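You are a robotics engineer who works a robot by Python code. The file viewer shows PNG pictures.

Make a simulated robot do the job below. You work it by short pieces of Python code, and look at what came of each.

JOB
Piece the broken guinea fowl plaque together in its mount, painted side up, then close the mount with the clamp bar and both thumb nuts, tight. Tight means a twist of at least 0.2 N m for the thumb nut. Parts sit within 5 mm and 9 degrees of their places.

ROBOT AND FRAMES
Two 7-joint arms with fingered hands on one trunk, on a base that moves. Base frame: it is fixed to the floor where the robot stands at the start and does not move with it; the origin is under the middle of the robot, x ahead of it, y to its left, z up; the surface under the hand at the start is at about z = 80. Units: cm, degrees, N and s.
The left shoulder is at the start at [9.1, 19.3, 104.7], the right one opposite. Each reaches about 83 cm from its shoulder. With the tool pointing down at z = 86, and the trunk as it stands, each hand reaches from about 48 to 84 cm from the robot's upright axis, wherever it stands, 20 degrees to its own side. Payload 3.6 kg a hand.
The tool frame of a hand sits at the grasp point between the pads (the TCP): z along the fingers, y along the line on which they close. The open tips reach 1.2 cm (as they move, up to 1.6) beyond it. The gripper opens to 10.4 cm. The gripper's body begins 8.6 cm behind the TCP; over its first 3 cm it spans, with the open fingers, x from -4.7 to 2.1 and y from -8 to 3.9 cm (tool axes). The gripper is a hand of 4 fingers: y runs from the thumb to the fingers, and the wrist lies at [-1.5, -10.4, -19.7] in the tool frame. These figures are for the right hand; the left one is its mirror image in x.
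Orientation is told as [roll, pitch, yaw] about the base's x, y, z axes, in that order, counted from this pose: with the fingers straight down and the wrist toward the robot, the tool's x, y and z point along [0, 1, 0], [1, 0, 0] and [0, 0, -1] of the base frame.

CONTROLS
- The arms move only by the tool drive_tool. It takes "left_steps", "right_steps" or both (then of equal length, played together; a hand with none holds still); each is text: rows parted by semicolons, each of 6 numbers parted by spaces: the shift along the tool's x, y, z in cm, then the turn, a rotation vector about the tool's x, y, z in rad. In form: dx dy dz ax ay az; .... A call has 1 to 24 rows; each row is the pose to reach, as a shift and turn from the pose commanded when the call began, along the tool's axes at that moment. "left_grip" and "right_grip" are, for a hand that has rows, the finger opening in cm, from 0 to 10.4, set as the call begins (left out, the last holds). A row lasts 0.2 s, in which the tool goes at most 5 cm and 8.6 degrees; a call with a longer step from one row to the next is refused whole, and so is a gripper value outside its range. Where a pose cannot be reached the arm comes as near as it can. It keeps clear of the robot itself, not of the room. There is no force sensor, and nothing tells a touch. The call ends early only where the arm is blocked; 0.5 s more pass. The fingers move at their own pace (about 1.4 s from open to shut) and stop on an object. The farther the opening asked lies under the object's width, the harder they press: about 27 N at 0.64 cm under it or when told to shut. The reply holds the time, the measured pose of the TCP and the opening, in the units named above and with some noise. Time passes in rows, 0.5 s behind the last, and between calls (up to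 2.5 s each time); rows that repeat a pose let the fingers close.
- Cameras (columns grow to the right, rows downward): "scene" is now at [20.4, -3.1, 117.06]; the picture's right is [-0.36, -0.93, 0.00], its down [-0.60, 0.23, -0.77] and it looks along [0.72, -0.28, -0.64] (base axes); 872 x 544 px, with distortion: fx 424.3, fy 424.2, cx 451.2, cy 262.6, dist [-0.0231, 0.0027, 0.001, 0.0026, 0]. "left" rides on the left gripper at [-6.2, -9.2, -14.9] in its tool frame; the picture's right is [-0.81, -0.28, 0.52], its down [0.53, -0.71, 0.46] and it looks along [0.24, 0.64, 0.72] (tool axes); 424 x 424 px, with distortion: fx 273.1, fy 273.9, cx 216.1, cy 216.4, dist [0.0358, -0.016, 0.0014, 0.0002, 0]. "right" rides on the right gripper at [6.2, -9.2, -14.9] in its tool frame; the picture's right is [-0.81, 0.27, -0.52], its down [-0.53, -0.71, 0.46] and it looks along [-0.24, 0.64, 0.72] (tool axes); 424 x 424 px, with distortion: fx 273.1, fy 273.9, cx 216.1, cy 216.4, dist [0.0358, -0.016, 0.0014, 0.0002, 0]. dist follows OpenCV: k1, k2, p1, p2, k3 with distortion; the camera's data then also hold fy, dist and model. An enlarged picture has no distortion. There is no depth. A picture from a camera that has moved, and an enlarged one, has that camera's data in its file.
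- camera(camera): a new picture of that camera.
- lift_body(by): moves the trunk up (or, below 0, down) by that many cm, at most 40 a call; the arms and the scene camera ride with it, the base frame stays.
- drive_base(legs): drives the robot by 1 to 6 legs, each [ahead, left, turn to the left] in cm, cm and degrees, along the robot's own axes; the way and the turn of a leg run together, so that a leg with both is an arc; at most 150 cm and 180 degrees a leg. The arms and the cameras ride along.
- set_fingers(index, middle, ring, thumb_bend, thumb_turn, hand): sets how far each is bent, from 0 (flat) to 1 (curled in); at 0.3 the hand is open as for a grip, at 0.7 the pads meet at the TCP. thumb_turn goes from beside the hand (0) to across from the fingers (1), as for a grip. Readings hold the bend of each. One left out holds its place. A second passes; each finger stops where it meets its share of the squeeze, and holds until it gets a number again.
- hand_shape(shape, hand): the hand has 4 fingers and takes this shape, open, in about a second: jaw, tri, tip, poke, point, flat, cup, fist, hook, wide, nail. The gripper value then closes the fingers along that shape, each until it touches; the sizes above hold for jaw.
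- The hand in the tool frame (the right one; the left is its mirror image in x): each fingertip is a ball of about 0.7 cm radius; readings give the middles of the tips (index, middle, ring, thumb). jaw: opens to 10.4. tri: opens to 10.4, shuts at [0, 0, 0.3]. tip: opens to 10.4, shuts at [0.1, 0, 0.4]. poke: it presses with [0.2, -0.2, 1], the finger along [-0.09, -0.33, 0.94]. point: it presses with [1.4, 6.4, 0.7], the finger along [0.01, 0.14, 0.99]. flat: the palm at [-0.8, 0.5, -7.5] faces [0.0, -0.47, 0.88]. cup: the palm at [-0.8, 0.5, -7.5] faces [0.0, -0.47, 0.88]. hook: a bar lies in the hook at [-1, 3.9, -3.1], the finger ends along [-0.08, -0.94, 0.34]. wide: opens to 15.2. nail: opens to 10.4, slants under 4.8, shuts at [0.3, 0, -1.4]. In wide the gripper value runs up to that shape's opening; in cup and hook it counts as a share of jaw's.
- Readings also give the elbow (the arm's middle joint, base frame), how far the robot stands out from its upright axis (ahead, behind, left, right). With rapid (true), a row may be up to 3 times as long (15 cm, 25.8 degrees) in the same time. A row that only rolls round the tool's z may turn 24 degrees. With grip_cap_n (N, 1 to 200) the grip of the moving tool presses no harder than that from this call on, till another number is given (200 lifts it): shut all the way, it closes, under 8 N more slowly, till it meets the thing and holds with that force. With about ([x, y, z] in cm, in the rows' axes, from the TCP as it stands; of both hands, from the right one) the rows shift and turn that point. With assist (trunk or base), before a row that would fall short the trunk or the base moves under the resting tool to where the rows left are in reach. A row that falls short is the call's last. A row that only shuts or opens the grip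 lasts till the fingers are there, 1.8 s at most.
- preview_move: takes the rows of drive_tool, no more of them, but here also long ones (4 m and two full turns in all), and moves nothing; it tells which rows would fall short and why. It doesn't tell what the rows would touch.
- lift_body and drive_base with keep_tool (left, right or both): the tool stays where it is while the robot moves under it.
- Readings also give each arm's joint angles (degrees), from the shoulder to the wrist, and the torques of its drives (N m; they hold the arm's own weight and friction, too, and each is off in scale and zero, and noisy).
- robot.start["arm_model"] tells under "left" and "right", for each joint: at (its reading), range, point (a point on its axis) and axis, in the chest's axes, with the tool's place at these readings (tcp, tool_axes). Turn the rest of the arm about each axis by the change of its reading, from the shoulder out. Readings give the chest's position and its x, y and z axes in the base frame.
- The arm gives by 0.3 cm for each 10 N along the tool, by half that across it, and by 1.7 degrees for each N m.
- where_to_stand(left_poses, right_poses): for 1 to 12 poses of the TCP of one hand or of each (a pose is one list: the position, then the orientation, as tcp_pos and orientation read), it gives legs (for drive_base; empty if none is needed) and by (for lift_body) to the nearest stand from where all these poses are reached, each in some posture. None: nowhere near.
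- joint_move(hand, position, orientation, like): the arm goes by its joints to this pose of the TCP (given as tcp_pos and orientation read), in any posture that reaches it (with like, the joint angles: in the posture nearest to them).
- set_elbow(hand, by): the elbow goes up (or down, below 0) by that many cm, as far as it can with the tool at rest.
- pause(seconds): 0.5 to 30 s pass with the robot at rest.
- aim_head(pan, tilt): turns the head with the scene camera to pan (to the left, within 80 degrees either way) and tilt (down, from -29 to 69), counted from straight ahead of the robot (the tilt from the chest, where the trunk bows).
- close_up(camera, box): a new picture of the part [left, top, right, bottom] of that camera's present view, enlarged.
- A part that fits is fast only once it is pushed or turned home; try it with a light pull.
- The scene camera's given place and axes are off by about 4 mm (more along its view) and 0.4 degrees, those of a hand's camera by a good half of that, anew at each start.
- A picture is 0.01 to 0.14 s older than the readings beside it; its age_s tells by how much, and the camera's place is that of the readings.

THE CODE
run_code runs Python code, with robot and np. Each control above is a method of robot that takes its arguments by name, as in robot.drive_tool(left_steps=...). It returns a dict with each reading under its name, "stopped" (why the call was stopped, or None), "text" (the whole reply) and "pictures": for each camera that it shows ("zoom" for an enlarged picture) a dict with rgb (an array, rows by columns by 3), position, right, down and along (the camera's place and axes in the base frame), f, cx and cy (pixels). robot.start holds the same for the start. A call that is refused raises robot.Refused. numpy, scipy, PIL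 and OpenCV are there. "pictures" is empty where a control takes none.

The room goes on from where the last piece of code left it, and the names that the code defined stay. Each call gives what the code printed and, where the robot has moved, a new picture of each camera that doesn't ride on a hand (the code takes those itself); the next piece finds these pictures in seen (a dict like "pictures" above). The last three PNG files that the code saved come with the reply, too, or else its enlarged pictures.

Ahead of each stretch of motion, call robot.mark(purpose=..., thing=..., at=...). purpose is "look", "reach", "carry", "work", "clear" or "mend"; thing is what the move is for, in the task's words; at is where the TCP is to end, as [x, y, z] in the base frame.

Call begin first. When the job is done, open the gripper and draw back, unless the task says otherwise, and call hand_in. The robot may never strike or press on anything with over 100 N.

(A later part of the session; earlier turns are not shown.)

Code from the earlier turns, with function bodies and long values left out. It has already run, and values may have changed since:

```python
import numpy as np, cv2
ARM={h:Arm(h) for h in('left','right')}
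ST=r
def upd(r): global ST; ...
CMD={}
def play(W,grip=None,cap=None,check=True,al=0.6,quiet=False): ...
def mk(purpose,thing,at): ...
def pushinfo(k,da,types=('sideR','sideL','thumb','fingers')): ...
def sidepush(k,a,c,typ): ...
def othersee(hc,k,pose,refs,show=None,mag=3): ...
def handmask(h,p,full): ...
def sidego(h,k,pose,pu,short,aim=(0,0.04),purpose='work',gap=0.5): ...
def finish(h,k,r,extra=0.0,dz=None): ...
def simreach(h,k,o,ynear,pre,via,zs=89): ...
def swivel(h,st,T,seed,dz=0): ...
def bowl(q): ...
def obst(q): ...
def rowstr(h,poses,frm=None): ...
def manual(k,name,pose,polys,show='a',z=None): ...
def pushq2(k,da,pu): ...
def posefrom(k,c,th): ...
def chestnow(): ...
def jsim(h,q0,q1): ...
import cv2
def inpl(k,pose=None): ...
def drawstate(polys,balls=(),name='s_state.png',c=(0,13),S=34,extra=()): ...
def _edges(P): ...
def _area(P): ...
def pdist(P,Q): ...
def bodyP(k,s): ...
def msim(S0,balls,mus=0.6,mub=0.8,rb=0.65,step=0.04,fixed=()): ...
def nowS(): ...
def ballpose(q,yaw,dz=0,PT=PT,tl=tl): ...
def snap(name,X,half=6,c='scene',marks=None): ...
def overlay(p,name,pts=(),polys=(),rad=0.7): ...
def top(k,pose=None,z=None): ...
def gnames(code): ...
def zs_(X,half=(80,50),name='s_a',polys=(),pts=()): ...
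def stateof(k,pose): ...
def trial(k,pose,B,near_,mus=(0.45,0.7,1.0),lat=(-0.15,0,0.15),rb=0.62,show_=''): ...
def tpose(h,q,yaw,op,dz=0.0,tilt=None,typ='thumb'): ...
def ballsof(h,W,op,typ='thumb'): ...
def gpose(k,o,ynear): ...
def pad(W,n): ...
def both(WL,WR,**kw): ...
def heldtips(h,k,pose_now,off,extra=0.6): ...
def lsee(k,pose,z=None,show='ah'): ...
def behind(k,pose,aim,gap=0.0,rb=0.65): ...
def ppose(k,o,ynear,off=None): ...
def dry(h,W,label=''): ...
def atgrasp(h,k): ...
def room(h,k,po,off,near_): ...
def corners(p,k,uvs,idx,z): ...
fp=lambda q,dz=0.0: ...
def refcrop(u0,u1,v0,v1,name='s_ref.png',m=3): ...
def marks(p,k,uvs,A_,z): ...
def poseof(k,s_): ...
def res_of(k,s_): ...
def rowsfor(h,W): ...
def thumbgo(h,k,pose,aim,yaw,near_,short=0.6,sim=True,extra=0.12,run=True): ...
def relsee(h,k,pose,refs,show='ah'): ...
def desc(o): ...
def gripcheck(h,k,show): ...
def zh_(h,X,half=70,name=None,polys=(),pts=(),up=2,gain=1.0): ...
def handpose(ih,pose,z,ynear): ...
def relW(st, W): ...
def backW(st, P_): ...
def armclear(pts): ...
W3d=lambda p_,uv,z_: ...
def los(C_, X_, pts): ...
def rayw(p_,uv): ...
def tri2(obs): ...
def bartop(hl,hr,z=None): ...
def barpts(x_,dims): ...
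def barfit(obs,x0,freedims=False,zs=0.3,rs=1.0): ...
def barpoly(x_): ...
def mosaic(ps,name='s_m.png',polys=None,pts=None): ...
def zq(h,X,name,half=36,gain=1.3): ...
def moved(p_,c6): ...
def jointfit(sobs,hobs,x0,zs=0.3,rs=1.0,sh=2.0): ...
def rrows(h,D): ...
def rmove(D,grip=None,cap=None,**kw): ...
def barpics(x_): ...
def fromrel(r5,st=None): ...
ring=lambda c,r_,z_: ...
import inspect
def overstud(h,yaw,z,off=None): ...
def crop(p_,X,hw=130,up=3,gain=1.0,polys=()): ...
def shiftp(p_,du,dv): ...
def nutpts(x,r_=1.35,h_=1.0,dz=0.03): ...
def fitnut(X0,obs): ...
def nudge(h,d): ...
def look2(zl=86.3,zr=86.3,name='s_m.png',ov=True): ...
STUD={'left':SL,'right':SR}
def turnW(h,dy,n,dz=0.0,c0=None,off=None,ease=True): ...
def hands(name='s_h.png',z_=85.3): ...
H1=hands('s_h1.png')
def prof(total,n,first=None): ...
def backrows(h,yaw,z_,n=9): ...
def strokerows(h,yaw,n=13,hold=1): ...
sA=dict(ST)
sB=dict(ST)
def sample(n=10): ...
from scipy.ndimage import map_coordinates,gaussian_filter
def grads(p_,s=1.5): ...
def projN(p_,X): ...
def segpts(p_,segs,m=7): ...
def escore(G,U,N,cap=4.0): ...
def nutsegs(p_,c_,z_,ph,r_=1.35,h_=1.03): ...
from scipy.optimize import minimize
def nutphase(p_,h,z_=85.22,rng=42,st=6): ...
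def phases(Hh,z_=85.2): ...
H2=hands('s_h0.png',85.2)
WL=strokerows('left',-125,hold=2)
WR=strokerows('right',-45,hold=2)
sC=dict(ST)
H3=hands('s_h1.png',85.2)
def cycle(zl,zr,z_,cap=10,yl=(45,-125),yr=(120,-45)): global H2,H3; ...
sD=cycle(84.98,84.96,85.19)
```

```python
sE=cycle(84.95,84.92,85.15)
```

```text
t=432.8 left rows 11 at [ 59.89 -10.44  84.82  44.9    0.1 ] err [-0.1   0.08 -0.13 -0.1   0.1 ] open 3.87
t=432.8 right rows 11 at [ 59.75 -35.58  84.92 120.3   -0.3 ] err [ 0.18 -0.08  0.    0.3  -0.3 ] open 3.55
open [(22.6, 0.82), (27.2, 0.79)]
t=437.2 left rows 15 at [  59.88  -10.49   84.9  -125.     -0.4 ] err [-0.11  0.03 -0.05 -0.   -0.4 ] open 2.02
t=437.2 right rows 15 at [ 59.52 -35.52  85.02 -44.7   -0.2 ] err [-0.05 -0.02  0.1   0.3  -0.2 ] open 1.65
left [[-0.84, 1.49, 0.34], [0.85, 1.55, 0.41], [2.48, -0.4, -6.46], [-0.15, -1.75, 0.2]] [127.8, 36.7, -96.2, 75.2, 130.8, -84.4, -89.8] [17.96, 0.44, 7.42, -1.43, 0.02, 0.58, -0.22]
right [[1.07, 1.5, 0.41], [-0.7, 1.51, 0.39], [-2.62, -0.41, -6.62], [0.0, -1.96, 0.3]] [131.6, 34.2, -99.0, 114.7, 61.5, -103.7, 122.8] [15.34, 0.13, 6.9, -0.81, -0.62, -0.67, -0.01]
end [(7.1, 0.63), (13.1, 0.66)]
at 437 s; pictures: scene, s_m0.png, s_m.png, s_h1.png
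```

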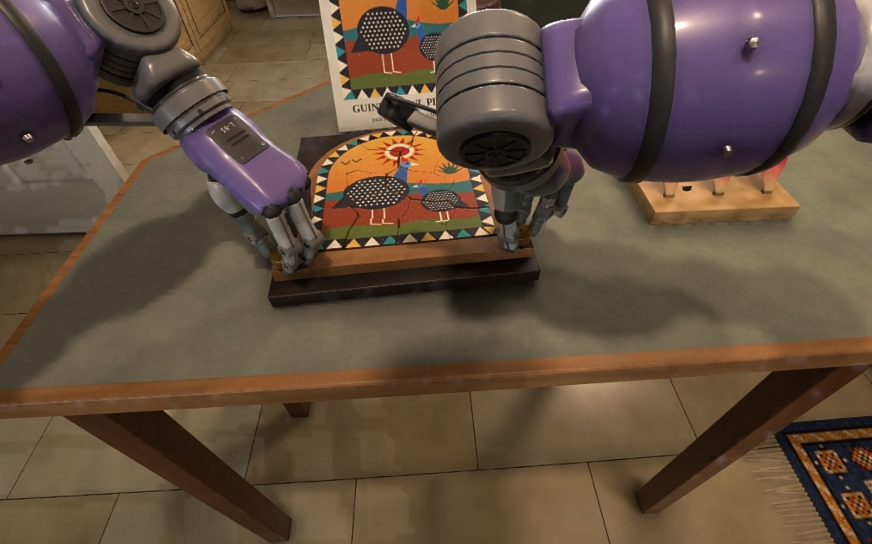

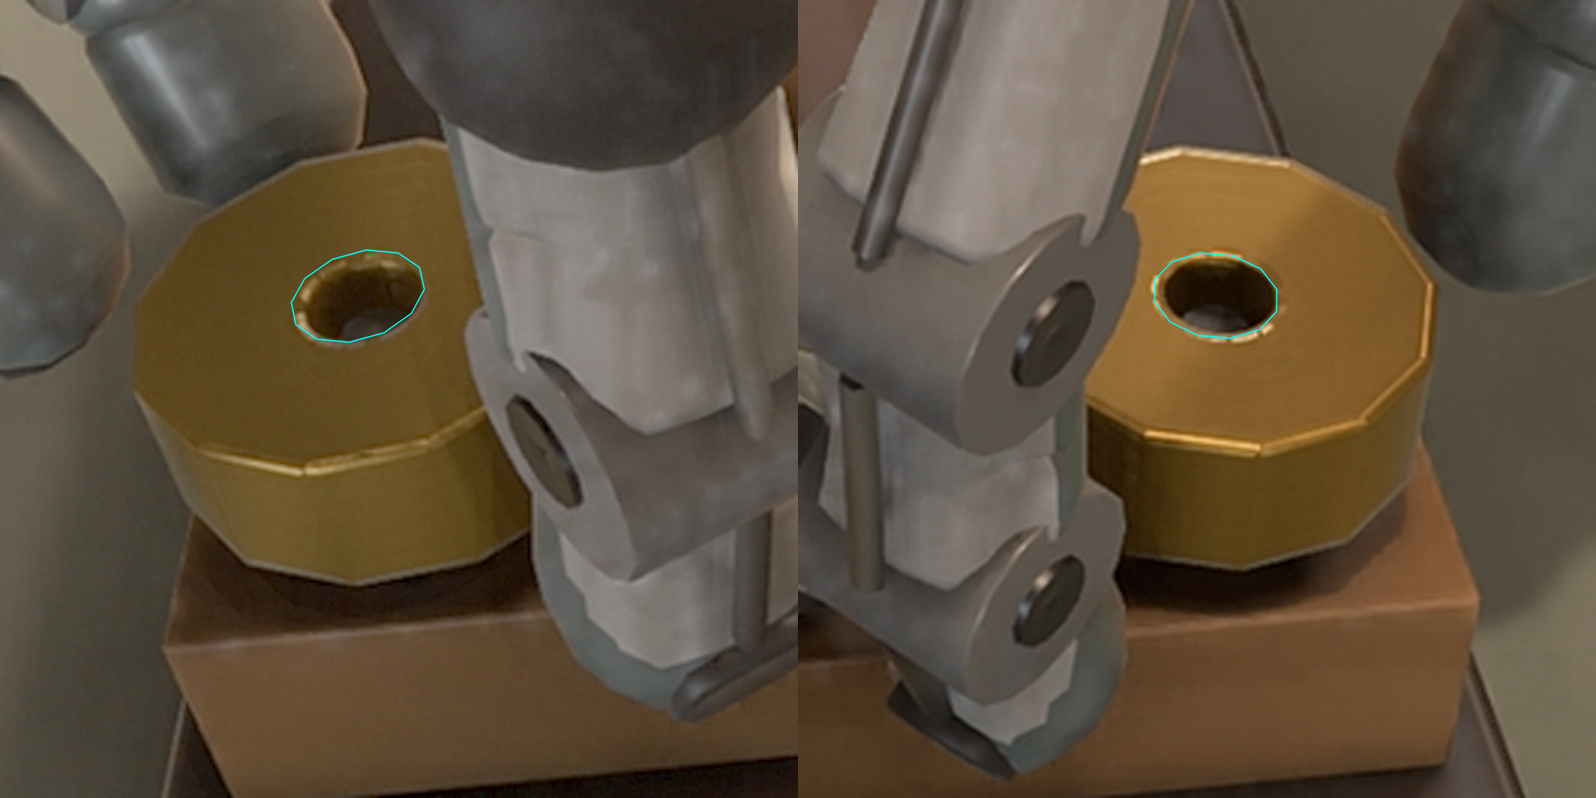

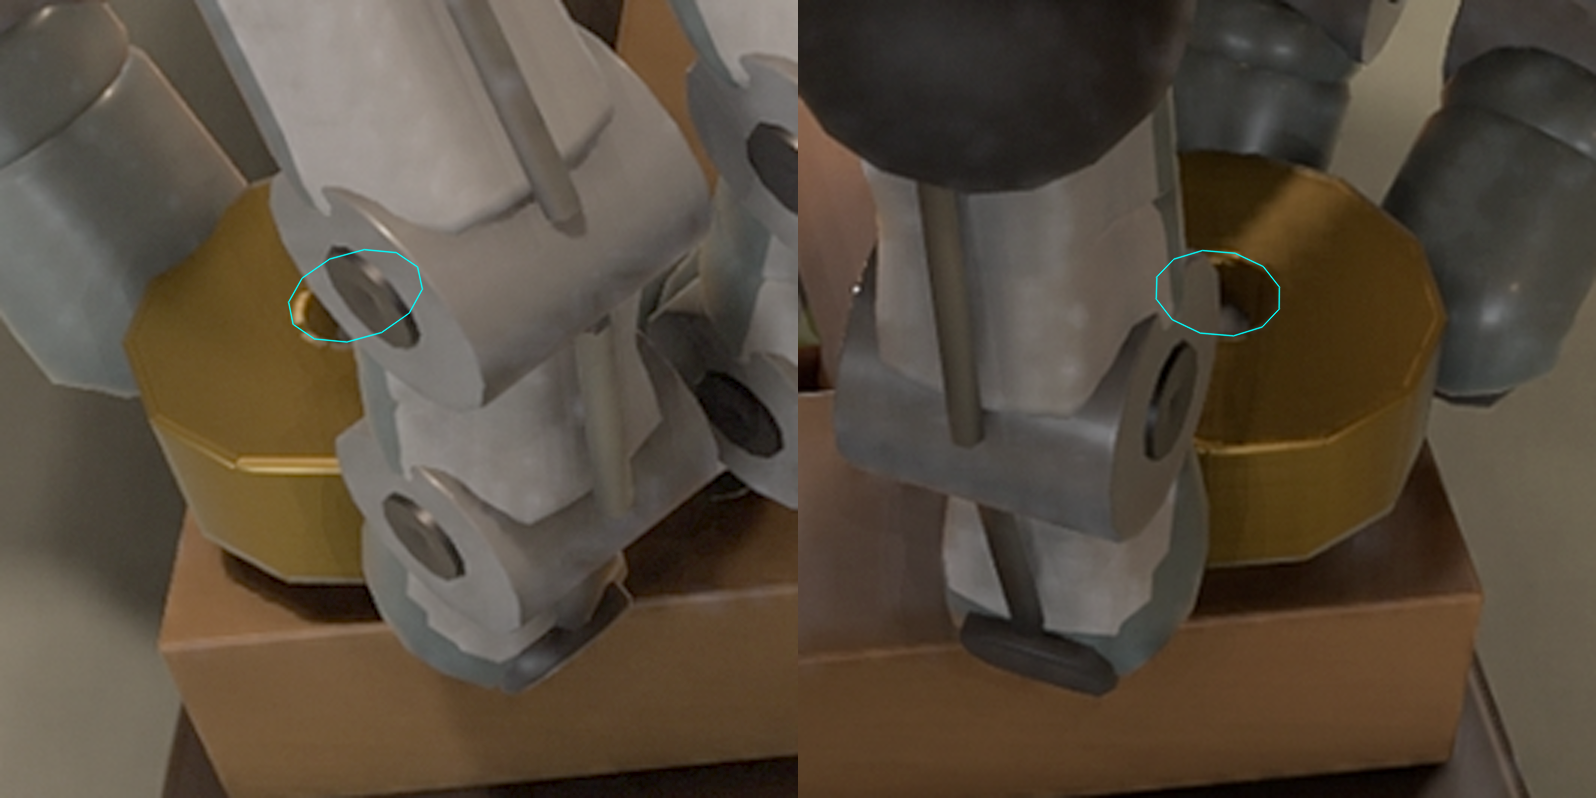

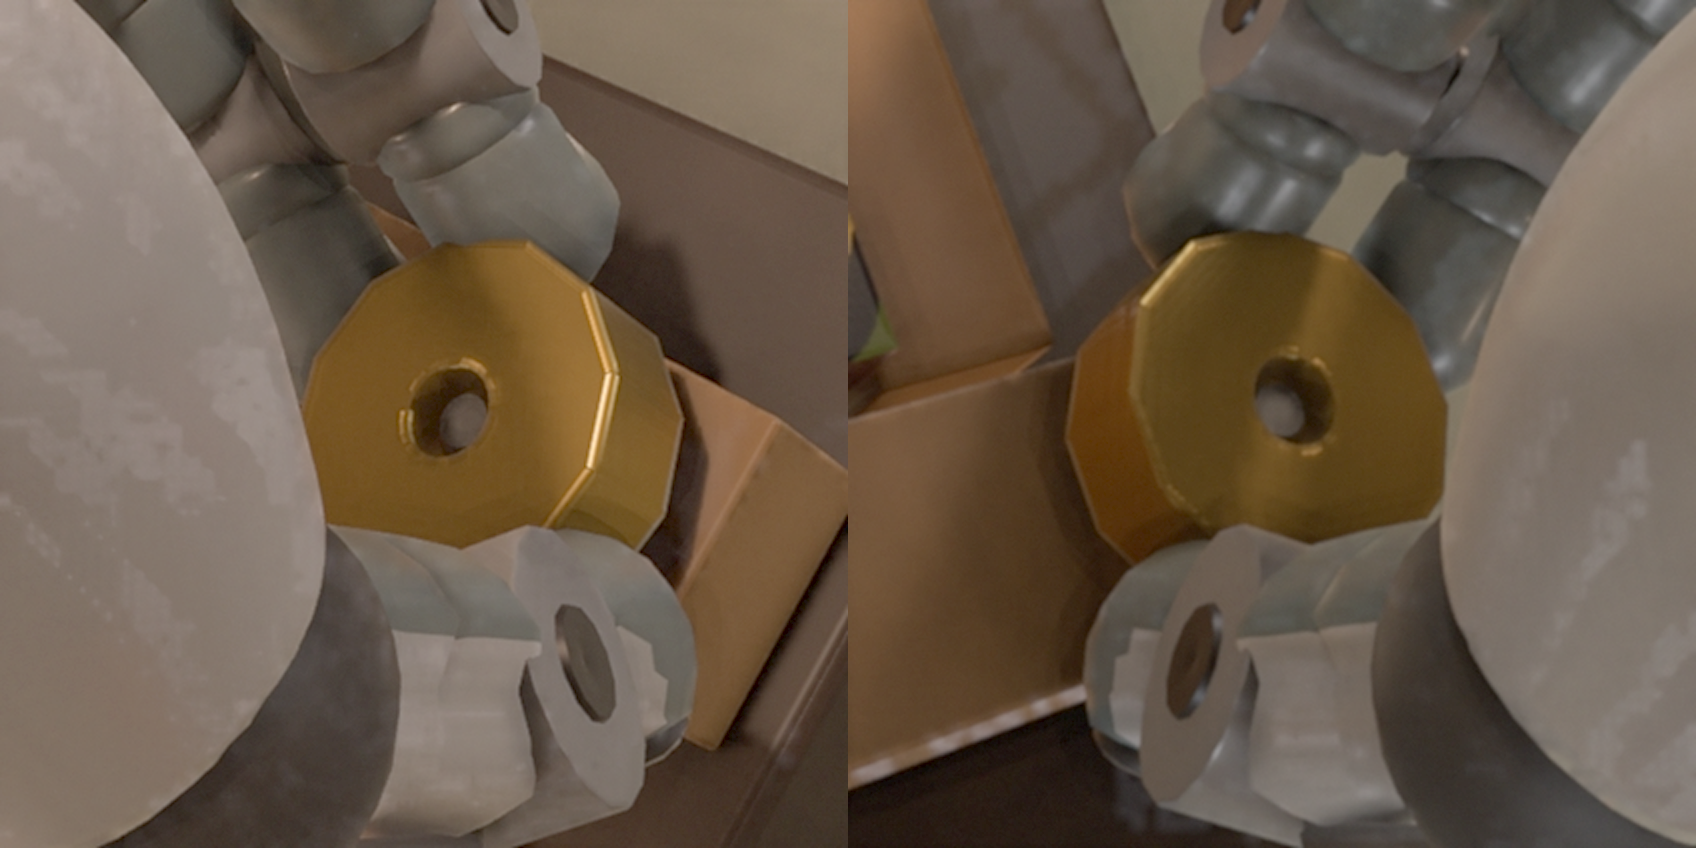

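```python
sF=cycle(84.93,84.89,85.10)
```

```text
t=441.1 left rows 11 at [ 60.02 -10.39  84.96  45.2    0.2 ] err [0.03 0.13 0.03 0.2  0.2 ] open 3.83
t=441.1 right rows 11 at [ 59.53 -35.53  85.02 120.4   -0.2 ] err [-0.04 -0.03  0.13  0.4  -0.2 ] open 3.79
open [(6.2, 0.79), (12.0, 0.77)]
t=445.6 left rows 15 at [  60.09  -10.48   84.98 -124.6    -0.2 ] err [ 0.1   0.04  0.05  0.4  -0.2 ] open 1.68
t=445.6 right rows 15 at [ 59.79 -35.37  84.92 -44.8   -0.2 ] err [ 0.22  0.13  0.03  0.2  -0.2 ] open 1.66
left [[-0.94, 1.58, 0.55], [1.05, 1.28, 0.37], [2.46, -0.36, -6.61], [-0.28, -1.78, 0.31]] [127.9, 36.2, -97.5, 74.6, 131.3, -83.5, -90.3] [17.61, 1.3, 5.06, -0.5, -0.37, -0.84, -0.15]
right [[0.87, 1.62, 0.35], [-0.78, 1.68, 0.4], [-2.46, -0.41, -6.6], [-0.17, -1.7, 0.26]] [130.1, 34.0, -98.4, 114.2, 60.7, -103.9, 122.5] [15.67, 2.22, 5.66, -1.64, -1.01, -1.85, 0.05]
end [(19.3, 0.66), (10.0, 0.64)]
at 446 s; pictures: scene, s_m0.png, s_m.png, s_h1.png
```

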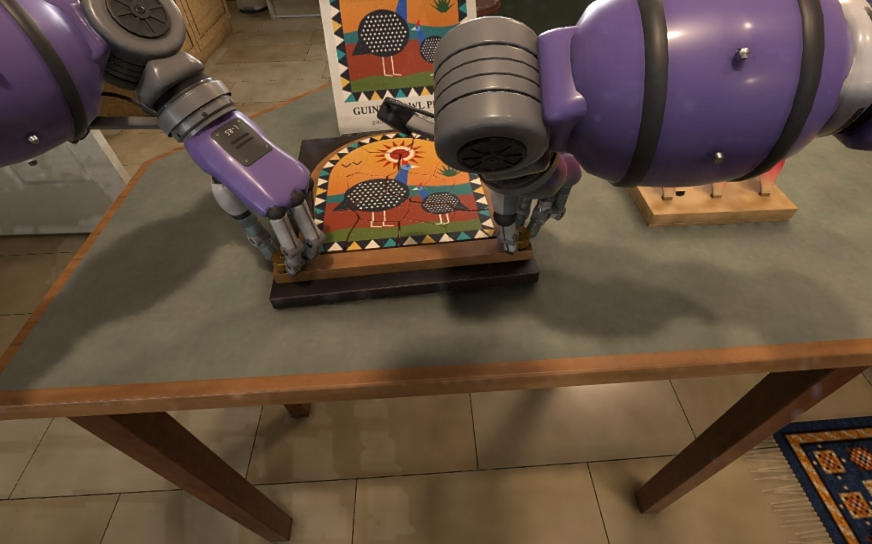

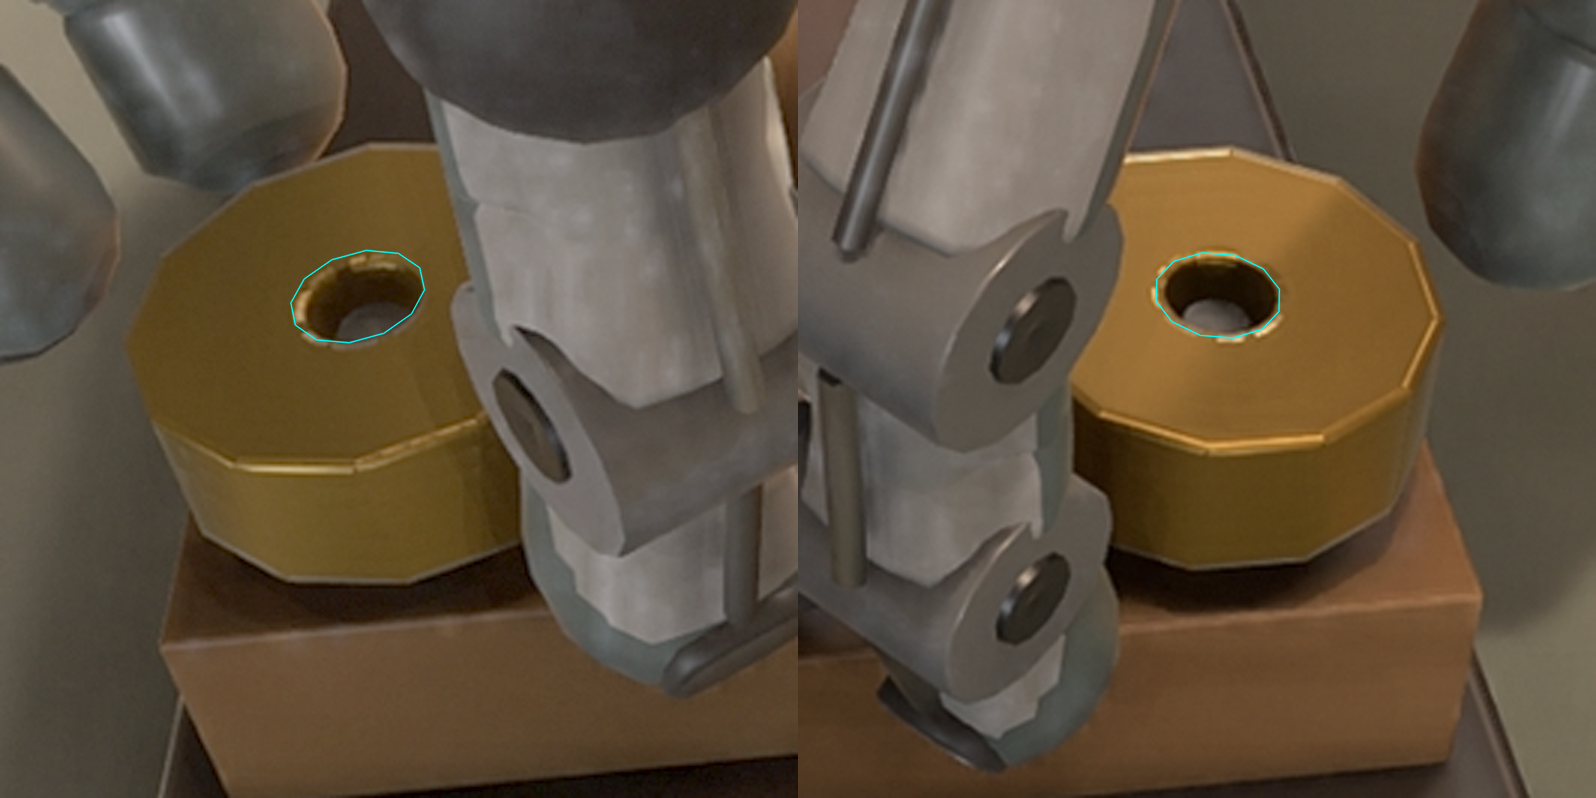

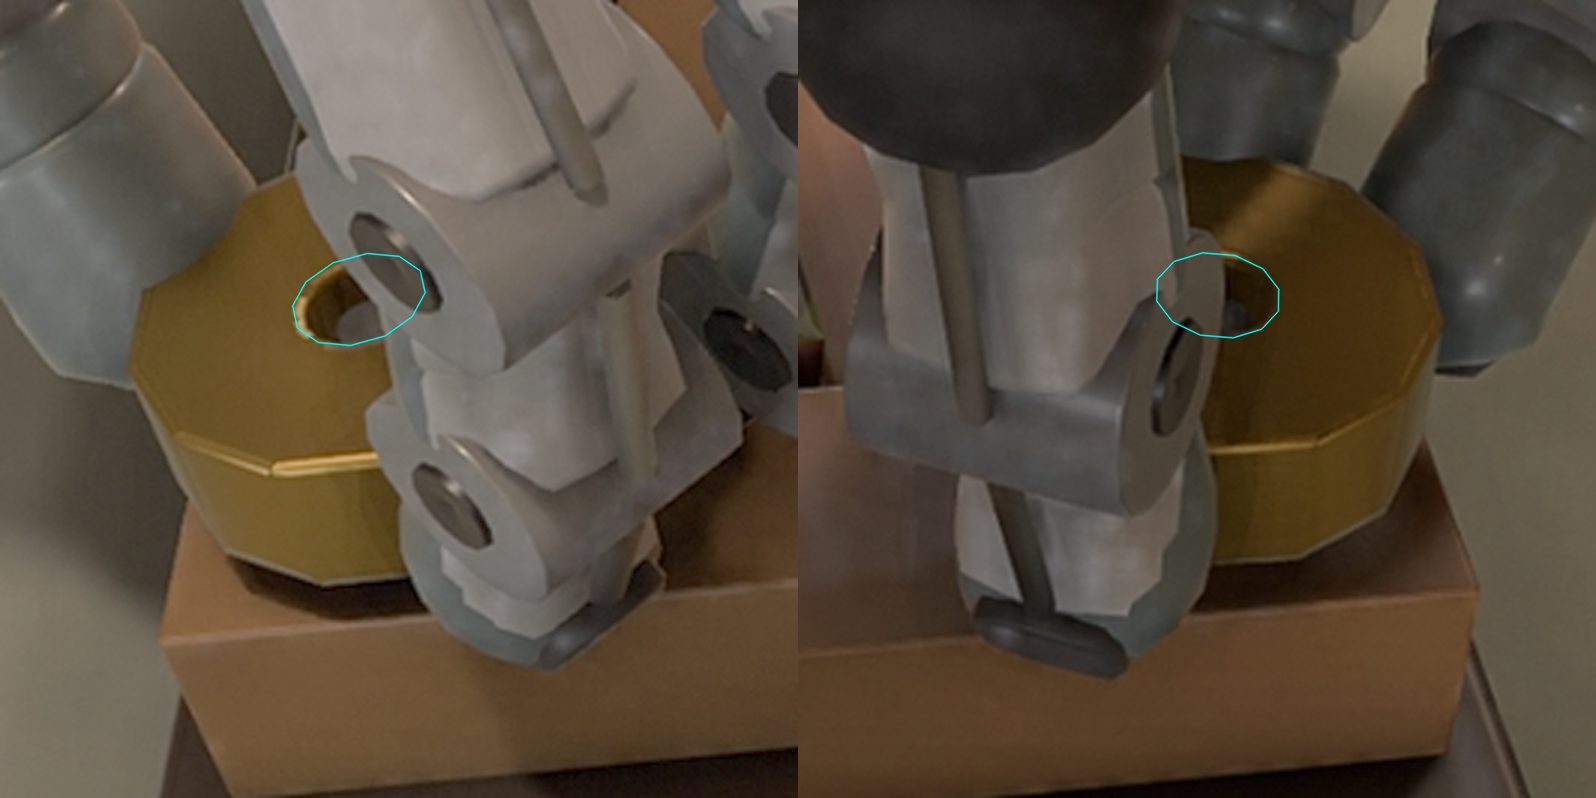

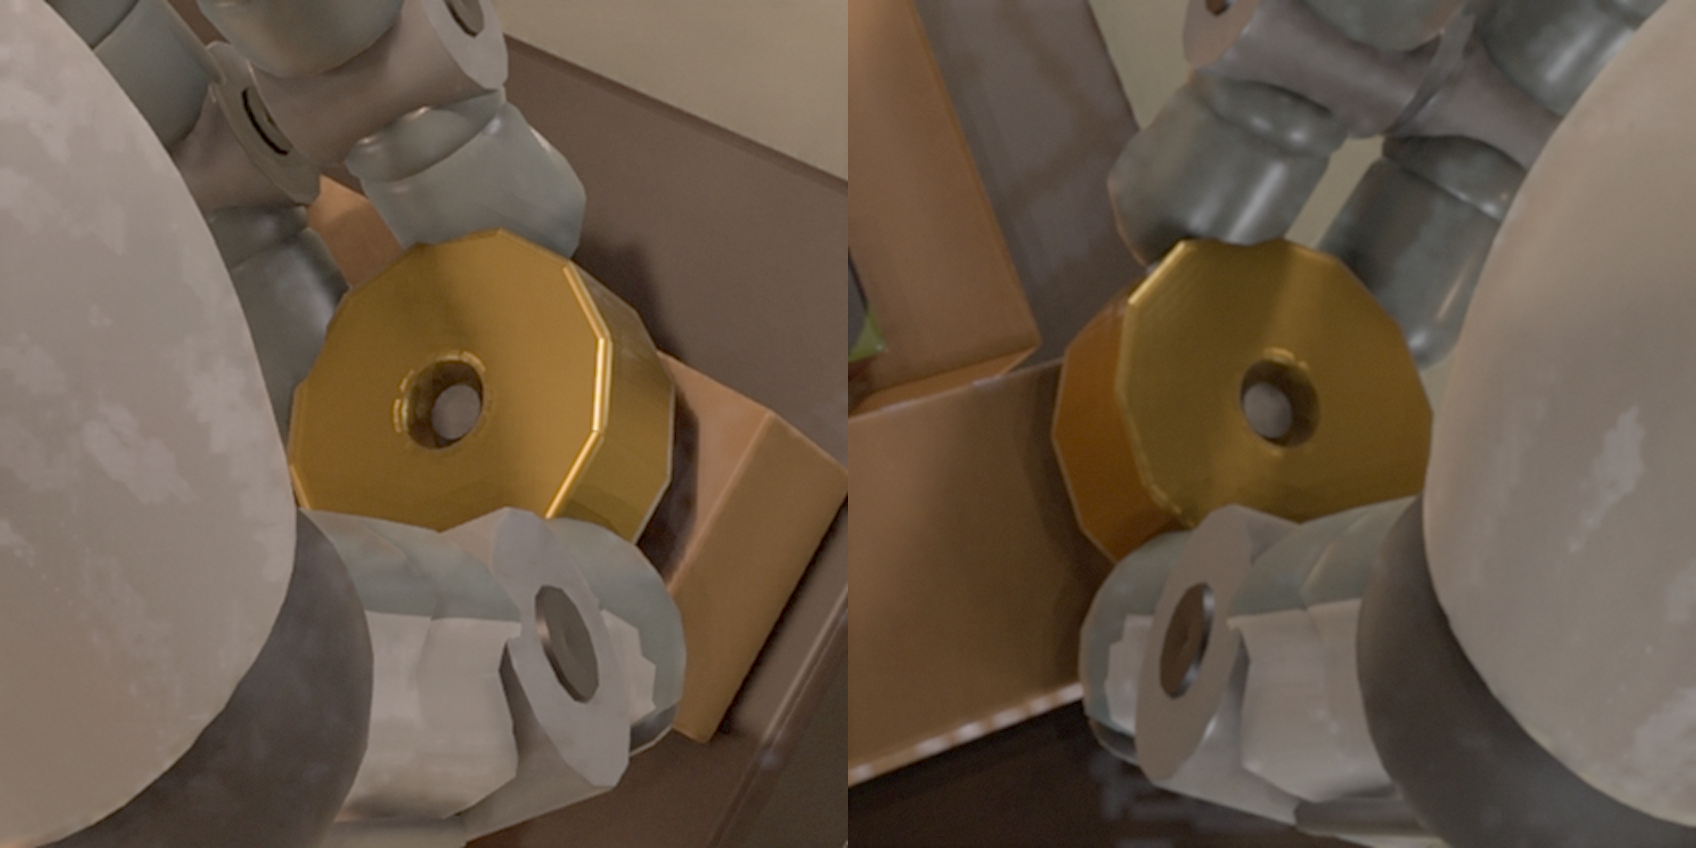

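```python
def Jw(h,s1):
    q=np.radians(s1[h+'_joint angles']);p,R,pts,J=ARM[h].jac(q);J=J[0].copy();Rc=np.array(s1['chest axes']).T
    return np.vstack([Rc@J[:3],Rc@J[3:]])
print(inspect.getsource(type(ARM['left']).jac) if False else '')
for h in ('left','right'):
    J=Jw(h,ST);print(h);print(J.round(3))
    for s_ in (sA,sB,sC,sD,sE,sF): print(s_[h+'_joint torques'],s_[h+'_orientation'])
```

```text
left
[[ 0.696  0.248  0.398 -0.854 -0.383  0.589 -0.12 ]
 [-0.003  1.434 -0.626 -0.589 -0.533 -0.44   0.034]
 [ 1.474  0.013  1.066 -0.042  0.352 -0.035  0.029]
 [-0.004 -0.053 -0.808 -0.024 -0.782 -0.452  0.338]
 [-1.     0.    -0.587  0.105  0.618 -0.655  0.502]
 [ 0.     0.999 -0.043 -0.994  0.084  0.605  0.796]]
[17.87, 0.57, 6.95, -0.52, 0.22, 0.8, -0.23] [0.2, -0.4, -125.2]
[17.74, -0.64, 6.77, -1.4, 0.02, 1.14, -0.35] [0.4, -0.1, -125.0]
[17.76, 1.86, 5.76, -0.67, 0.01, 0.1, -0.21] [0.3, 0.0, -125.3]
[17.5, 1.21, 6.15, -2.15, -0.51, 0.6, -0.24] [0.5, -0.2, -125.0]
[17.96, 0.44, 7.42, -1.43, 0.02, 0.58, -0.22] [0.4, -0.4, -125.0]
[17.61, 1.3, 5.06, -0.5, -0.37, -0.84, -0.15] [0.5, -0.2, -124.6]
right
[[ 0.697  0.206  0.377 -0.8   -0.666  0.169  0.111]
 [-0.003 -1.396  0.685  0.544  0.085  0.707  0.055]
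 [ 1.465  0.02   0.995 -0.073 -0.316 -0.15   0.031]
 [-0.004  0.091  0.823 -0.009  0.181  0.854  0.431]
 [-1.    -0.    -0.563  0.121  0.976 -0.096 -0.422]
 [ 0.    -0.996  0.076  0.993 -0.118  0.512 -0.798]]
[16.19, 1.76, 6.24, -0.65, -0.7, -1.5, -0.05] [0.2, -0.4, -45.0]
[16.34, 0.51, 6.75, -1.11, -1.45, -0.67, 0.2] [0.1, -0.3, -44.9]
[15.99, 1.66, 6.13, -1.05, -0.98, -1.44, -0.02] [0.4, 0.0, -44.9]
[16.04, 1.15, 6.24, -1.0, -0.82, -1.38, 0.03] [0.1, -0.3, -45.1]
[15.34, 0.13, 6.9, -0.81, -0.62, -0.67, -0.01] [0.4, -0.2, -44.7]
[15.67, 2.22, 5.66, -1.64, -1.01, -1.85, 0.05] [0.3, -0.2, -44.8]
at 446 s; pictures: none, as the robot has not moved
```

```python
WL=backrows('left',20,84.92,n=8);WR=backrows('right',120,84.87,n=8)
print(np.diff(WL[:,3]).max(),np.diff(WR[:,3]).max())
if np.diff(WR[:,3]).max()>23.5: WL=backrows('left',20,84.92);WR=backrows('right',120,84.87)
mk('reach','thumb nuts',WR[-1][:3]);r=both(WL,WR,al=0,grip={'left':3.8,'right':3.8})
sO=dict(ST);H2=hands('s_h0.png',85.05);print('open',phases(H2,85.05));C0=look2(85.05,85.05,name='s_m0.png')
for h in ('left','right'): print(h,ST[h+'_fingertips'],ST[h+'_joint torques'])
```

```text
21.538461538461547 24.615384615384613
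t=449.2 left rows 11 at [ 60.08 -10.19  85.11  19.9   -0.1 ] err [ 0.09  0.33  0.19 -0.1  -0.1 ] open 3.91
t=449.2 right rows 11 at [ 59.74 -35.54  84.86 120.1   -0.  ] err [ 0.17 -0.04 -0.01  0.1  -0.  ] open 3.9
open [(13.8, 0.82), (9.4, 0.81)]
left [[-0.93, 2.61, 0.37], [0.93, 2.58, 0.41], [2.49, -0.78, -5.54], [-0.03, -2.69, 0.31]] [14.12, -0.76, 6.16, -0.49, -0.57, -0.24, -0.13]
right [[0.91, 2.56, 0.32], [-0.89, 2.68, 0.44], [-2.5, -0.72, -5.47], [0.0, -2.72, 0.31]] [17.61, 0.17, 6.66, 0.13, 0.56, -0.09, 0.03]
at 449 s; pictures: scene, s_h0.png, s_m0.png
```

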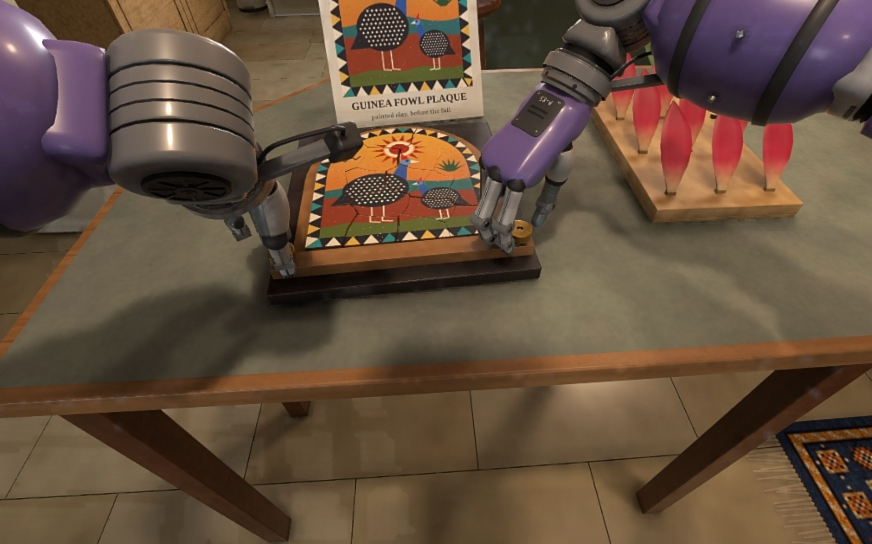

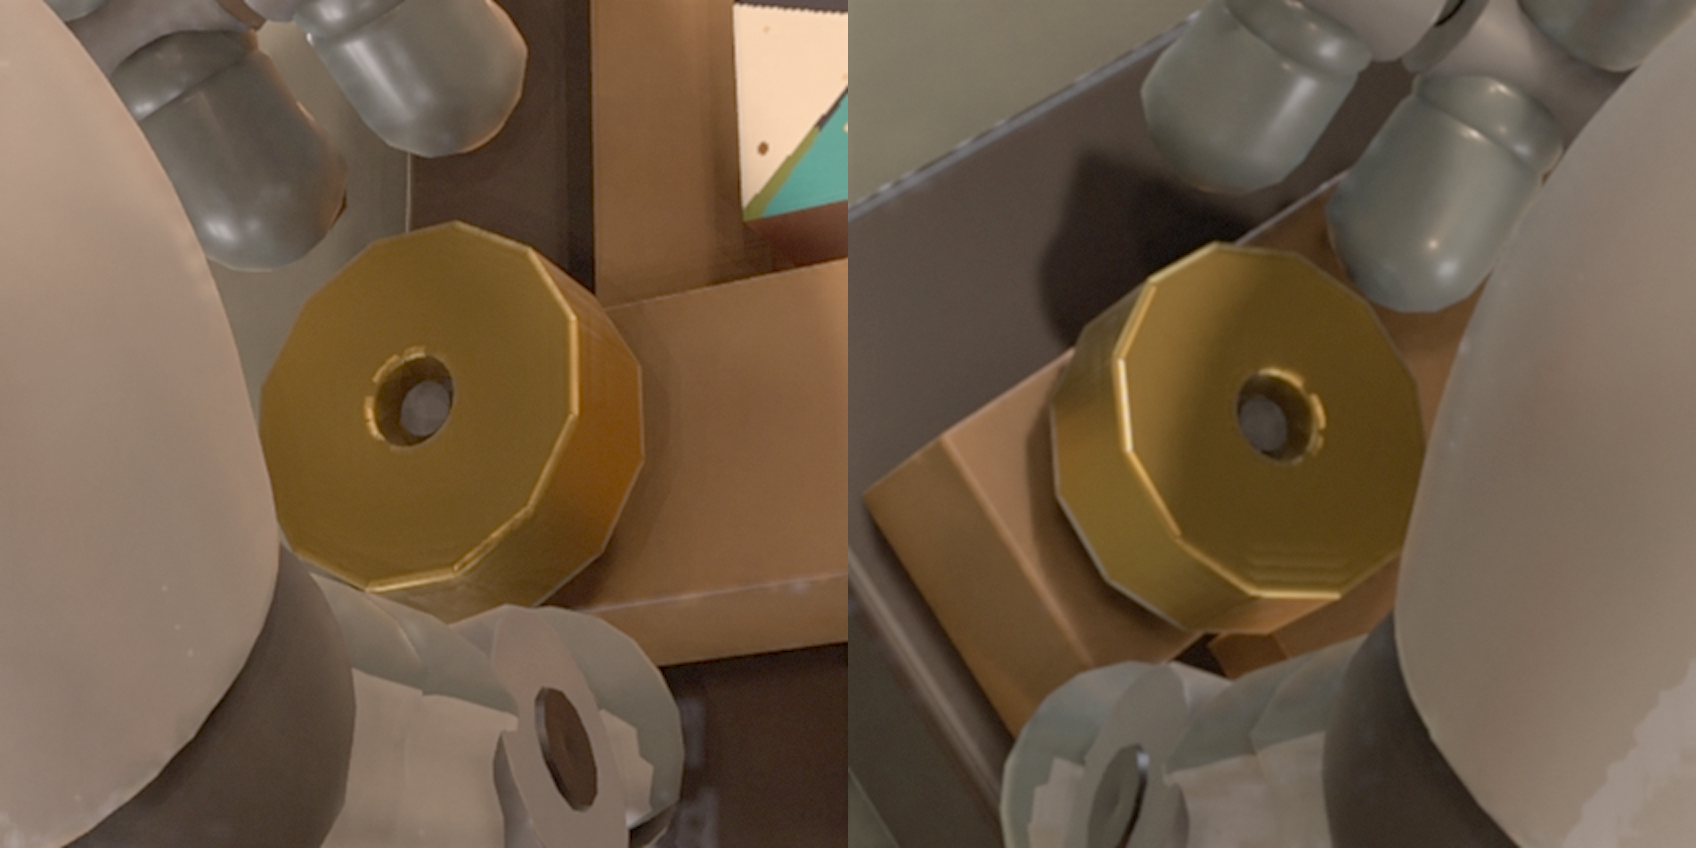

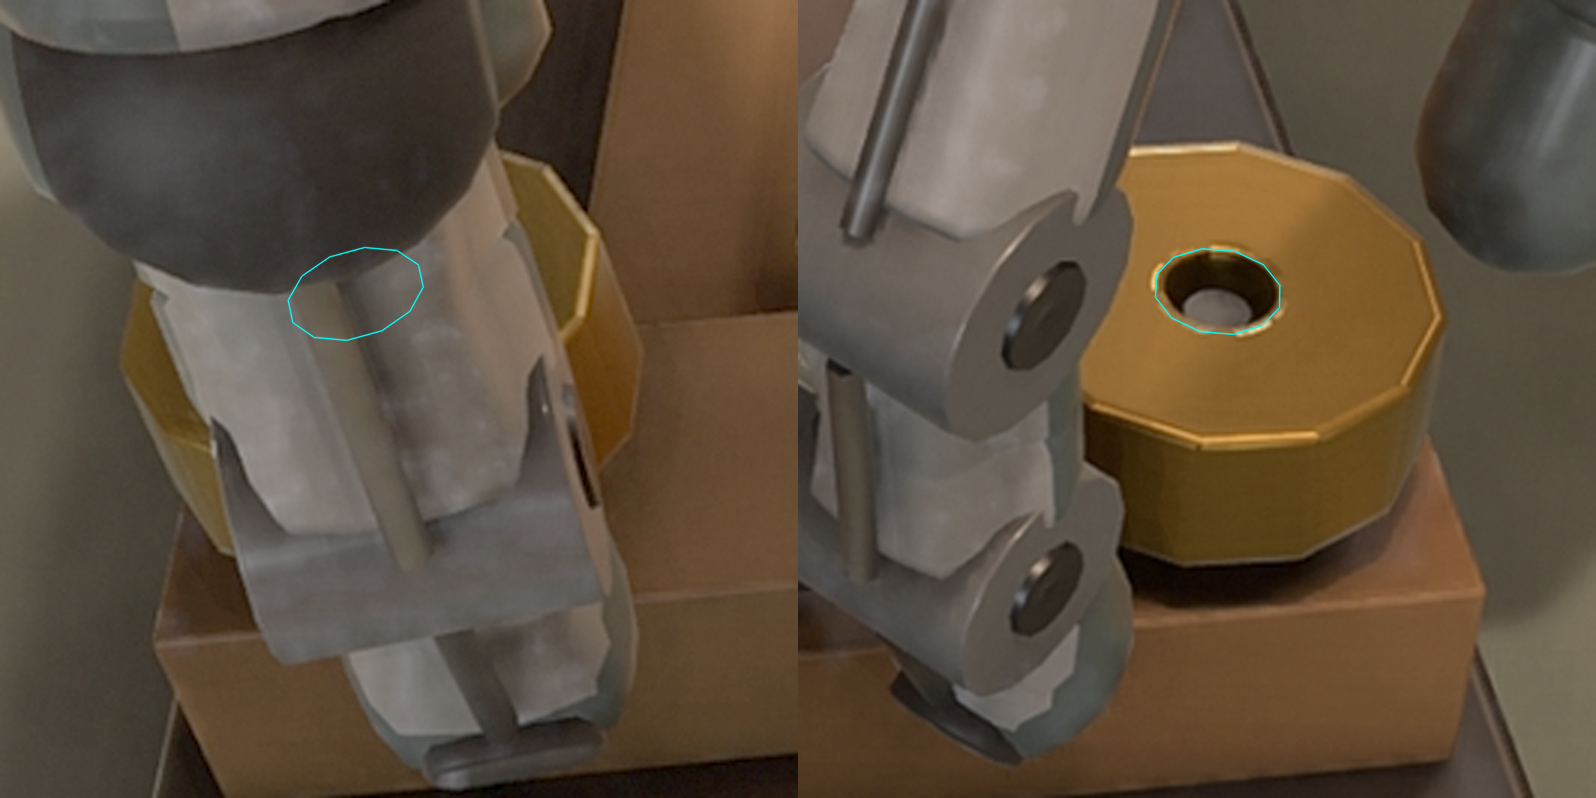

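```python
def tight(dl,dr,n=4,hold=0,grip=None,cap=None):
    W={}
    for h,d in (('left',dl),('right',dr)):
        if d is None: continue
        c0=CMD[h].copy();W[h]=np.array([c0]*hold+[np.r_[c0[:3],c0[3]+a,0] for a in prof(d,n)])
    mk('work','thumb nuts',list(W.values())[-1][-1][:3]);r=play(W,al=0,grip=grip,cap=cap)
    for h in W: print(h,ST[h+'_fingertips'],ST[h+'_joint torques'],ST[h+'_bend'])
    Hh=hands('s_h1.png',85.05);print('phase',phases(Hh,85.05));look2(85.05,85.05);return dict(ST),Hh
sT1,HT1=tight(-22,-22,hold=2,grip={'left':0,'right':0},cap=200)
```

```text
t=452.1 left rows 6 at [ 60.   -10.53  84.81  -2.1   -0.2 ] err [ 0.01 -0.01 -0.11 -0.1  -0.2 ] open 1.5
t=452.1 right rows 6 at [ 59.75 -35.65  84.91  97.9    0.1 ] err [ 0.18 -0.15  0.04 -0.1   0.1 ] open 1.67
left [[-0.67, 1.42, 0.43], [0.95, 1.14, 0.3], [2.65, -0.51, -6.5], [-0.43, -1.82, 0.29]] [13.1, -0.41, 6.58, 0.24, -0.34, -0.01, -0.15] [0.65, 0.67, 1.0, 0.61, 0.99]
right [[1.02, 1.49, 0.29], [-1.17, 1.28, 0.33], [-2.55, -0.48, -6.52], [0.06, -1.62, 0.14]] [15.67, -0.42, 7.42, 0.55, 1.12, 0.44, 0.14] [0.64, 0.66, 1.0, 0.62, 1.0]
phase [(14.4, 0.44), (5.1, 0.56)]
at 452 s; pictures: scene, s_h1.png, s_m.png
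```

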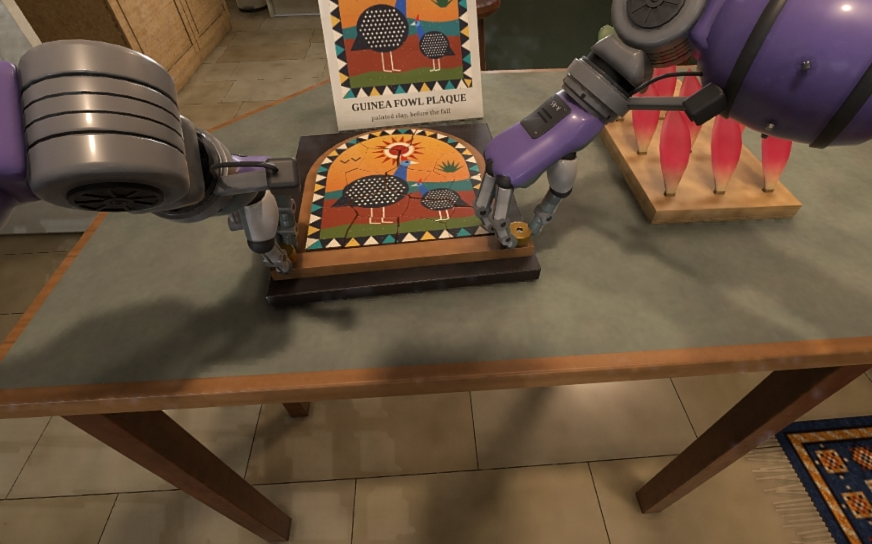

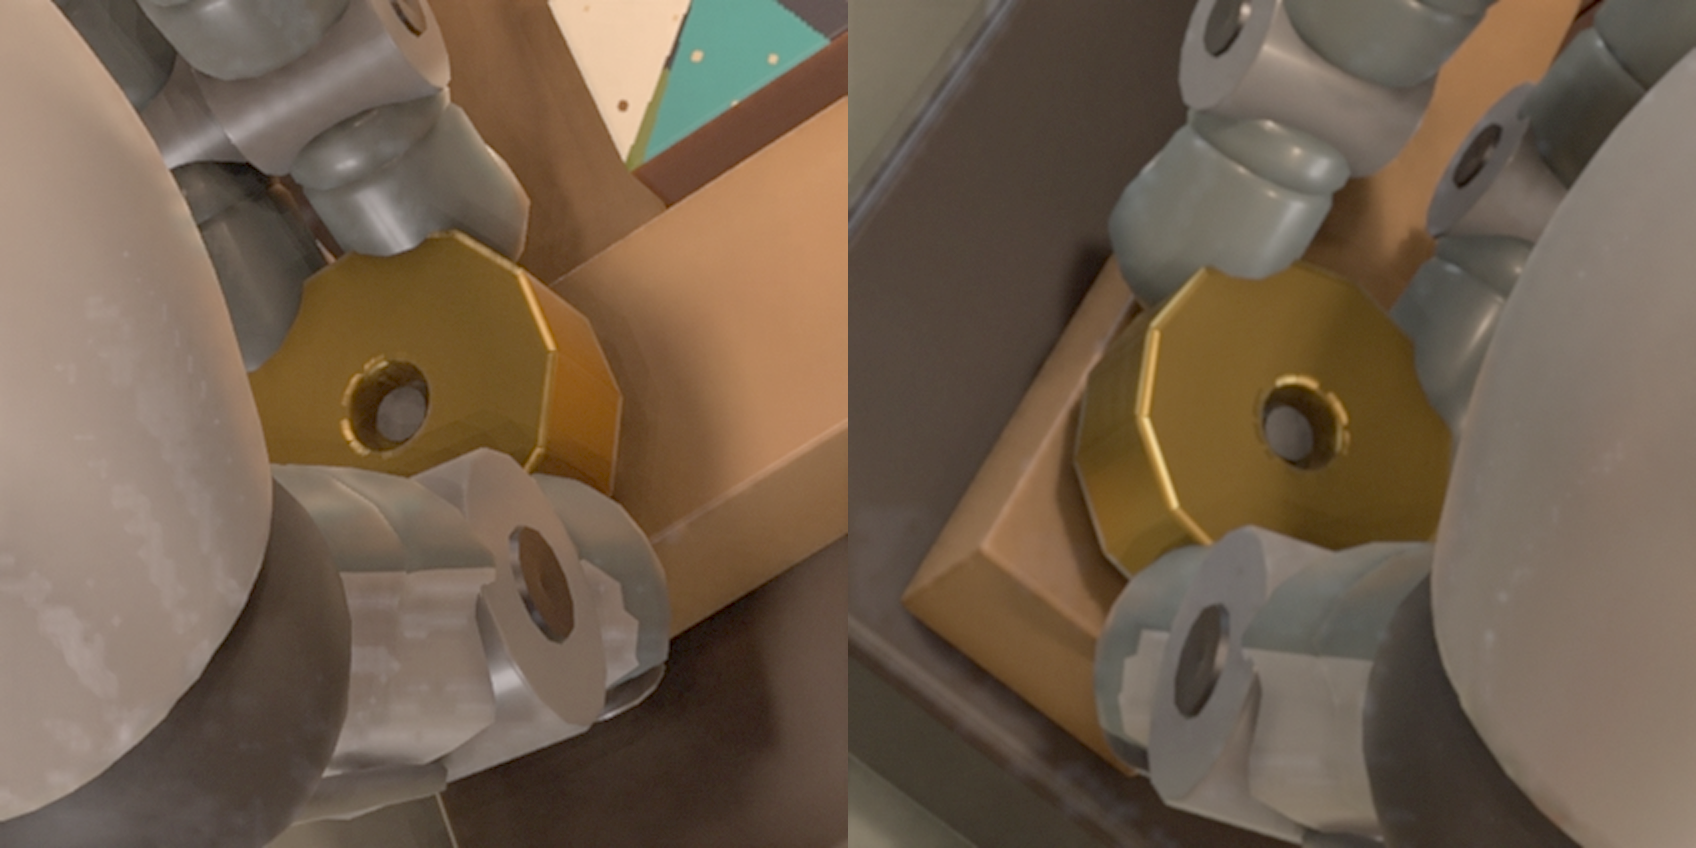

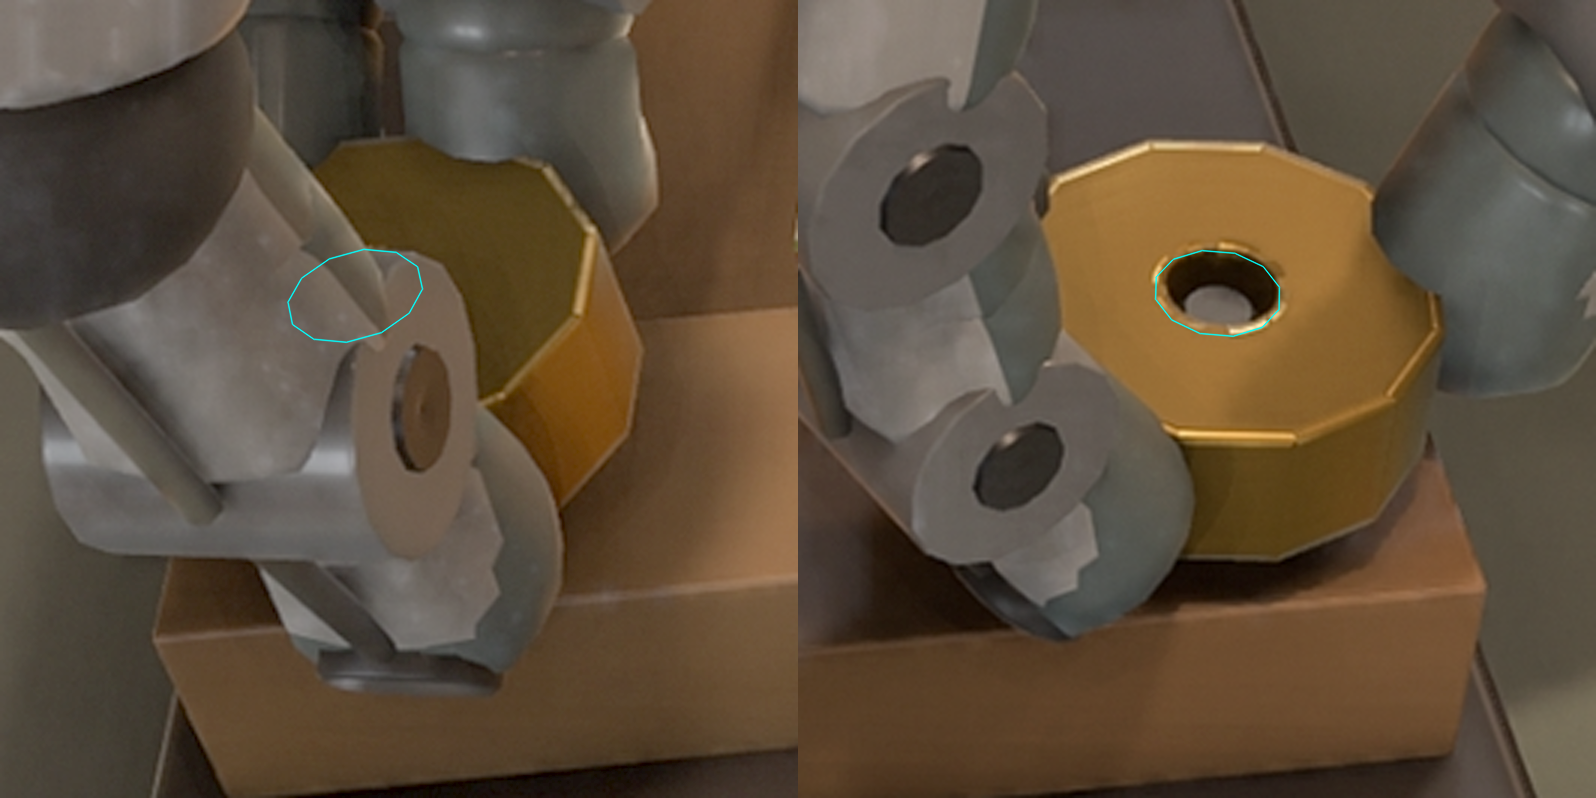

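```python
def hold(n=4):
    o=[dict(ST)]
    for i in range(n): o.append(dict(upd(robot.pause(seconds=0.5))))
    return o
def summ(o,h):
    T=np.array([s_[h+'_joint torques'] for s_ in o]);Y=np.array([s_[h+'_orientation'] for s_ in o]);Ft=np.array([s_[h+'_fingertips'] for s_ in o])
    print(h,'T',T.mean(0).round(2),'sd',T.std(0).round(2),'ori',Y.mean(0).round(2),Y.std(0).round(2),'tips',Ft.mean(0)[[0,1,3],:].round(2).tolist());return T.mean(0)
c_keep=dict(CMD);HA=hold(4);CMD.update(c_keep)
for h in ('left','right'): summ(HA,h)
print([s_['time'] for s_ in HA],CMD)
```

```text
left T [13.1  -0.41  5.57  0.05 -0.33 -0.42 -0.28] sd [0.11 0.48 0.52 0.28 0.07 0.29 0.09] ori [-0.26 -0.2  -1.94] [0.05 0.   0.08] tips [[-0.67, 1.36, 0.41], [0.89, 1.32, 0.31], [-0.25, -1.8, 0.3]]
right T [15.72 -0.78  7.45  0.55  0.92  0.54  0.09] sd [0.17 0.2  0.09 0.11 0.1  0.05 0.03] ori [ 0.    0.   98.08] [0.   0.06 0.13] tips [[0.95, 1.5, 0.27], [-1.17, 1.28, 0.33], [0.06, -1.62, 0.14]]
[452.1, 452.6, 453.1, 453.6, 454.1] {'left': array([ 59.99, -10.52,  84.92,  -2.  ,   0.  ]), 'right': array([ 59.57, -35.5 ,  84.87,  98.  ,   0.  ])}
at 454 s; pictures: scene
```

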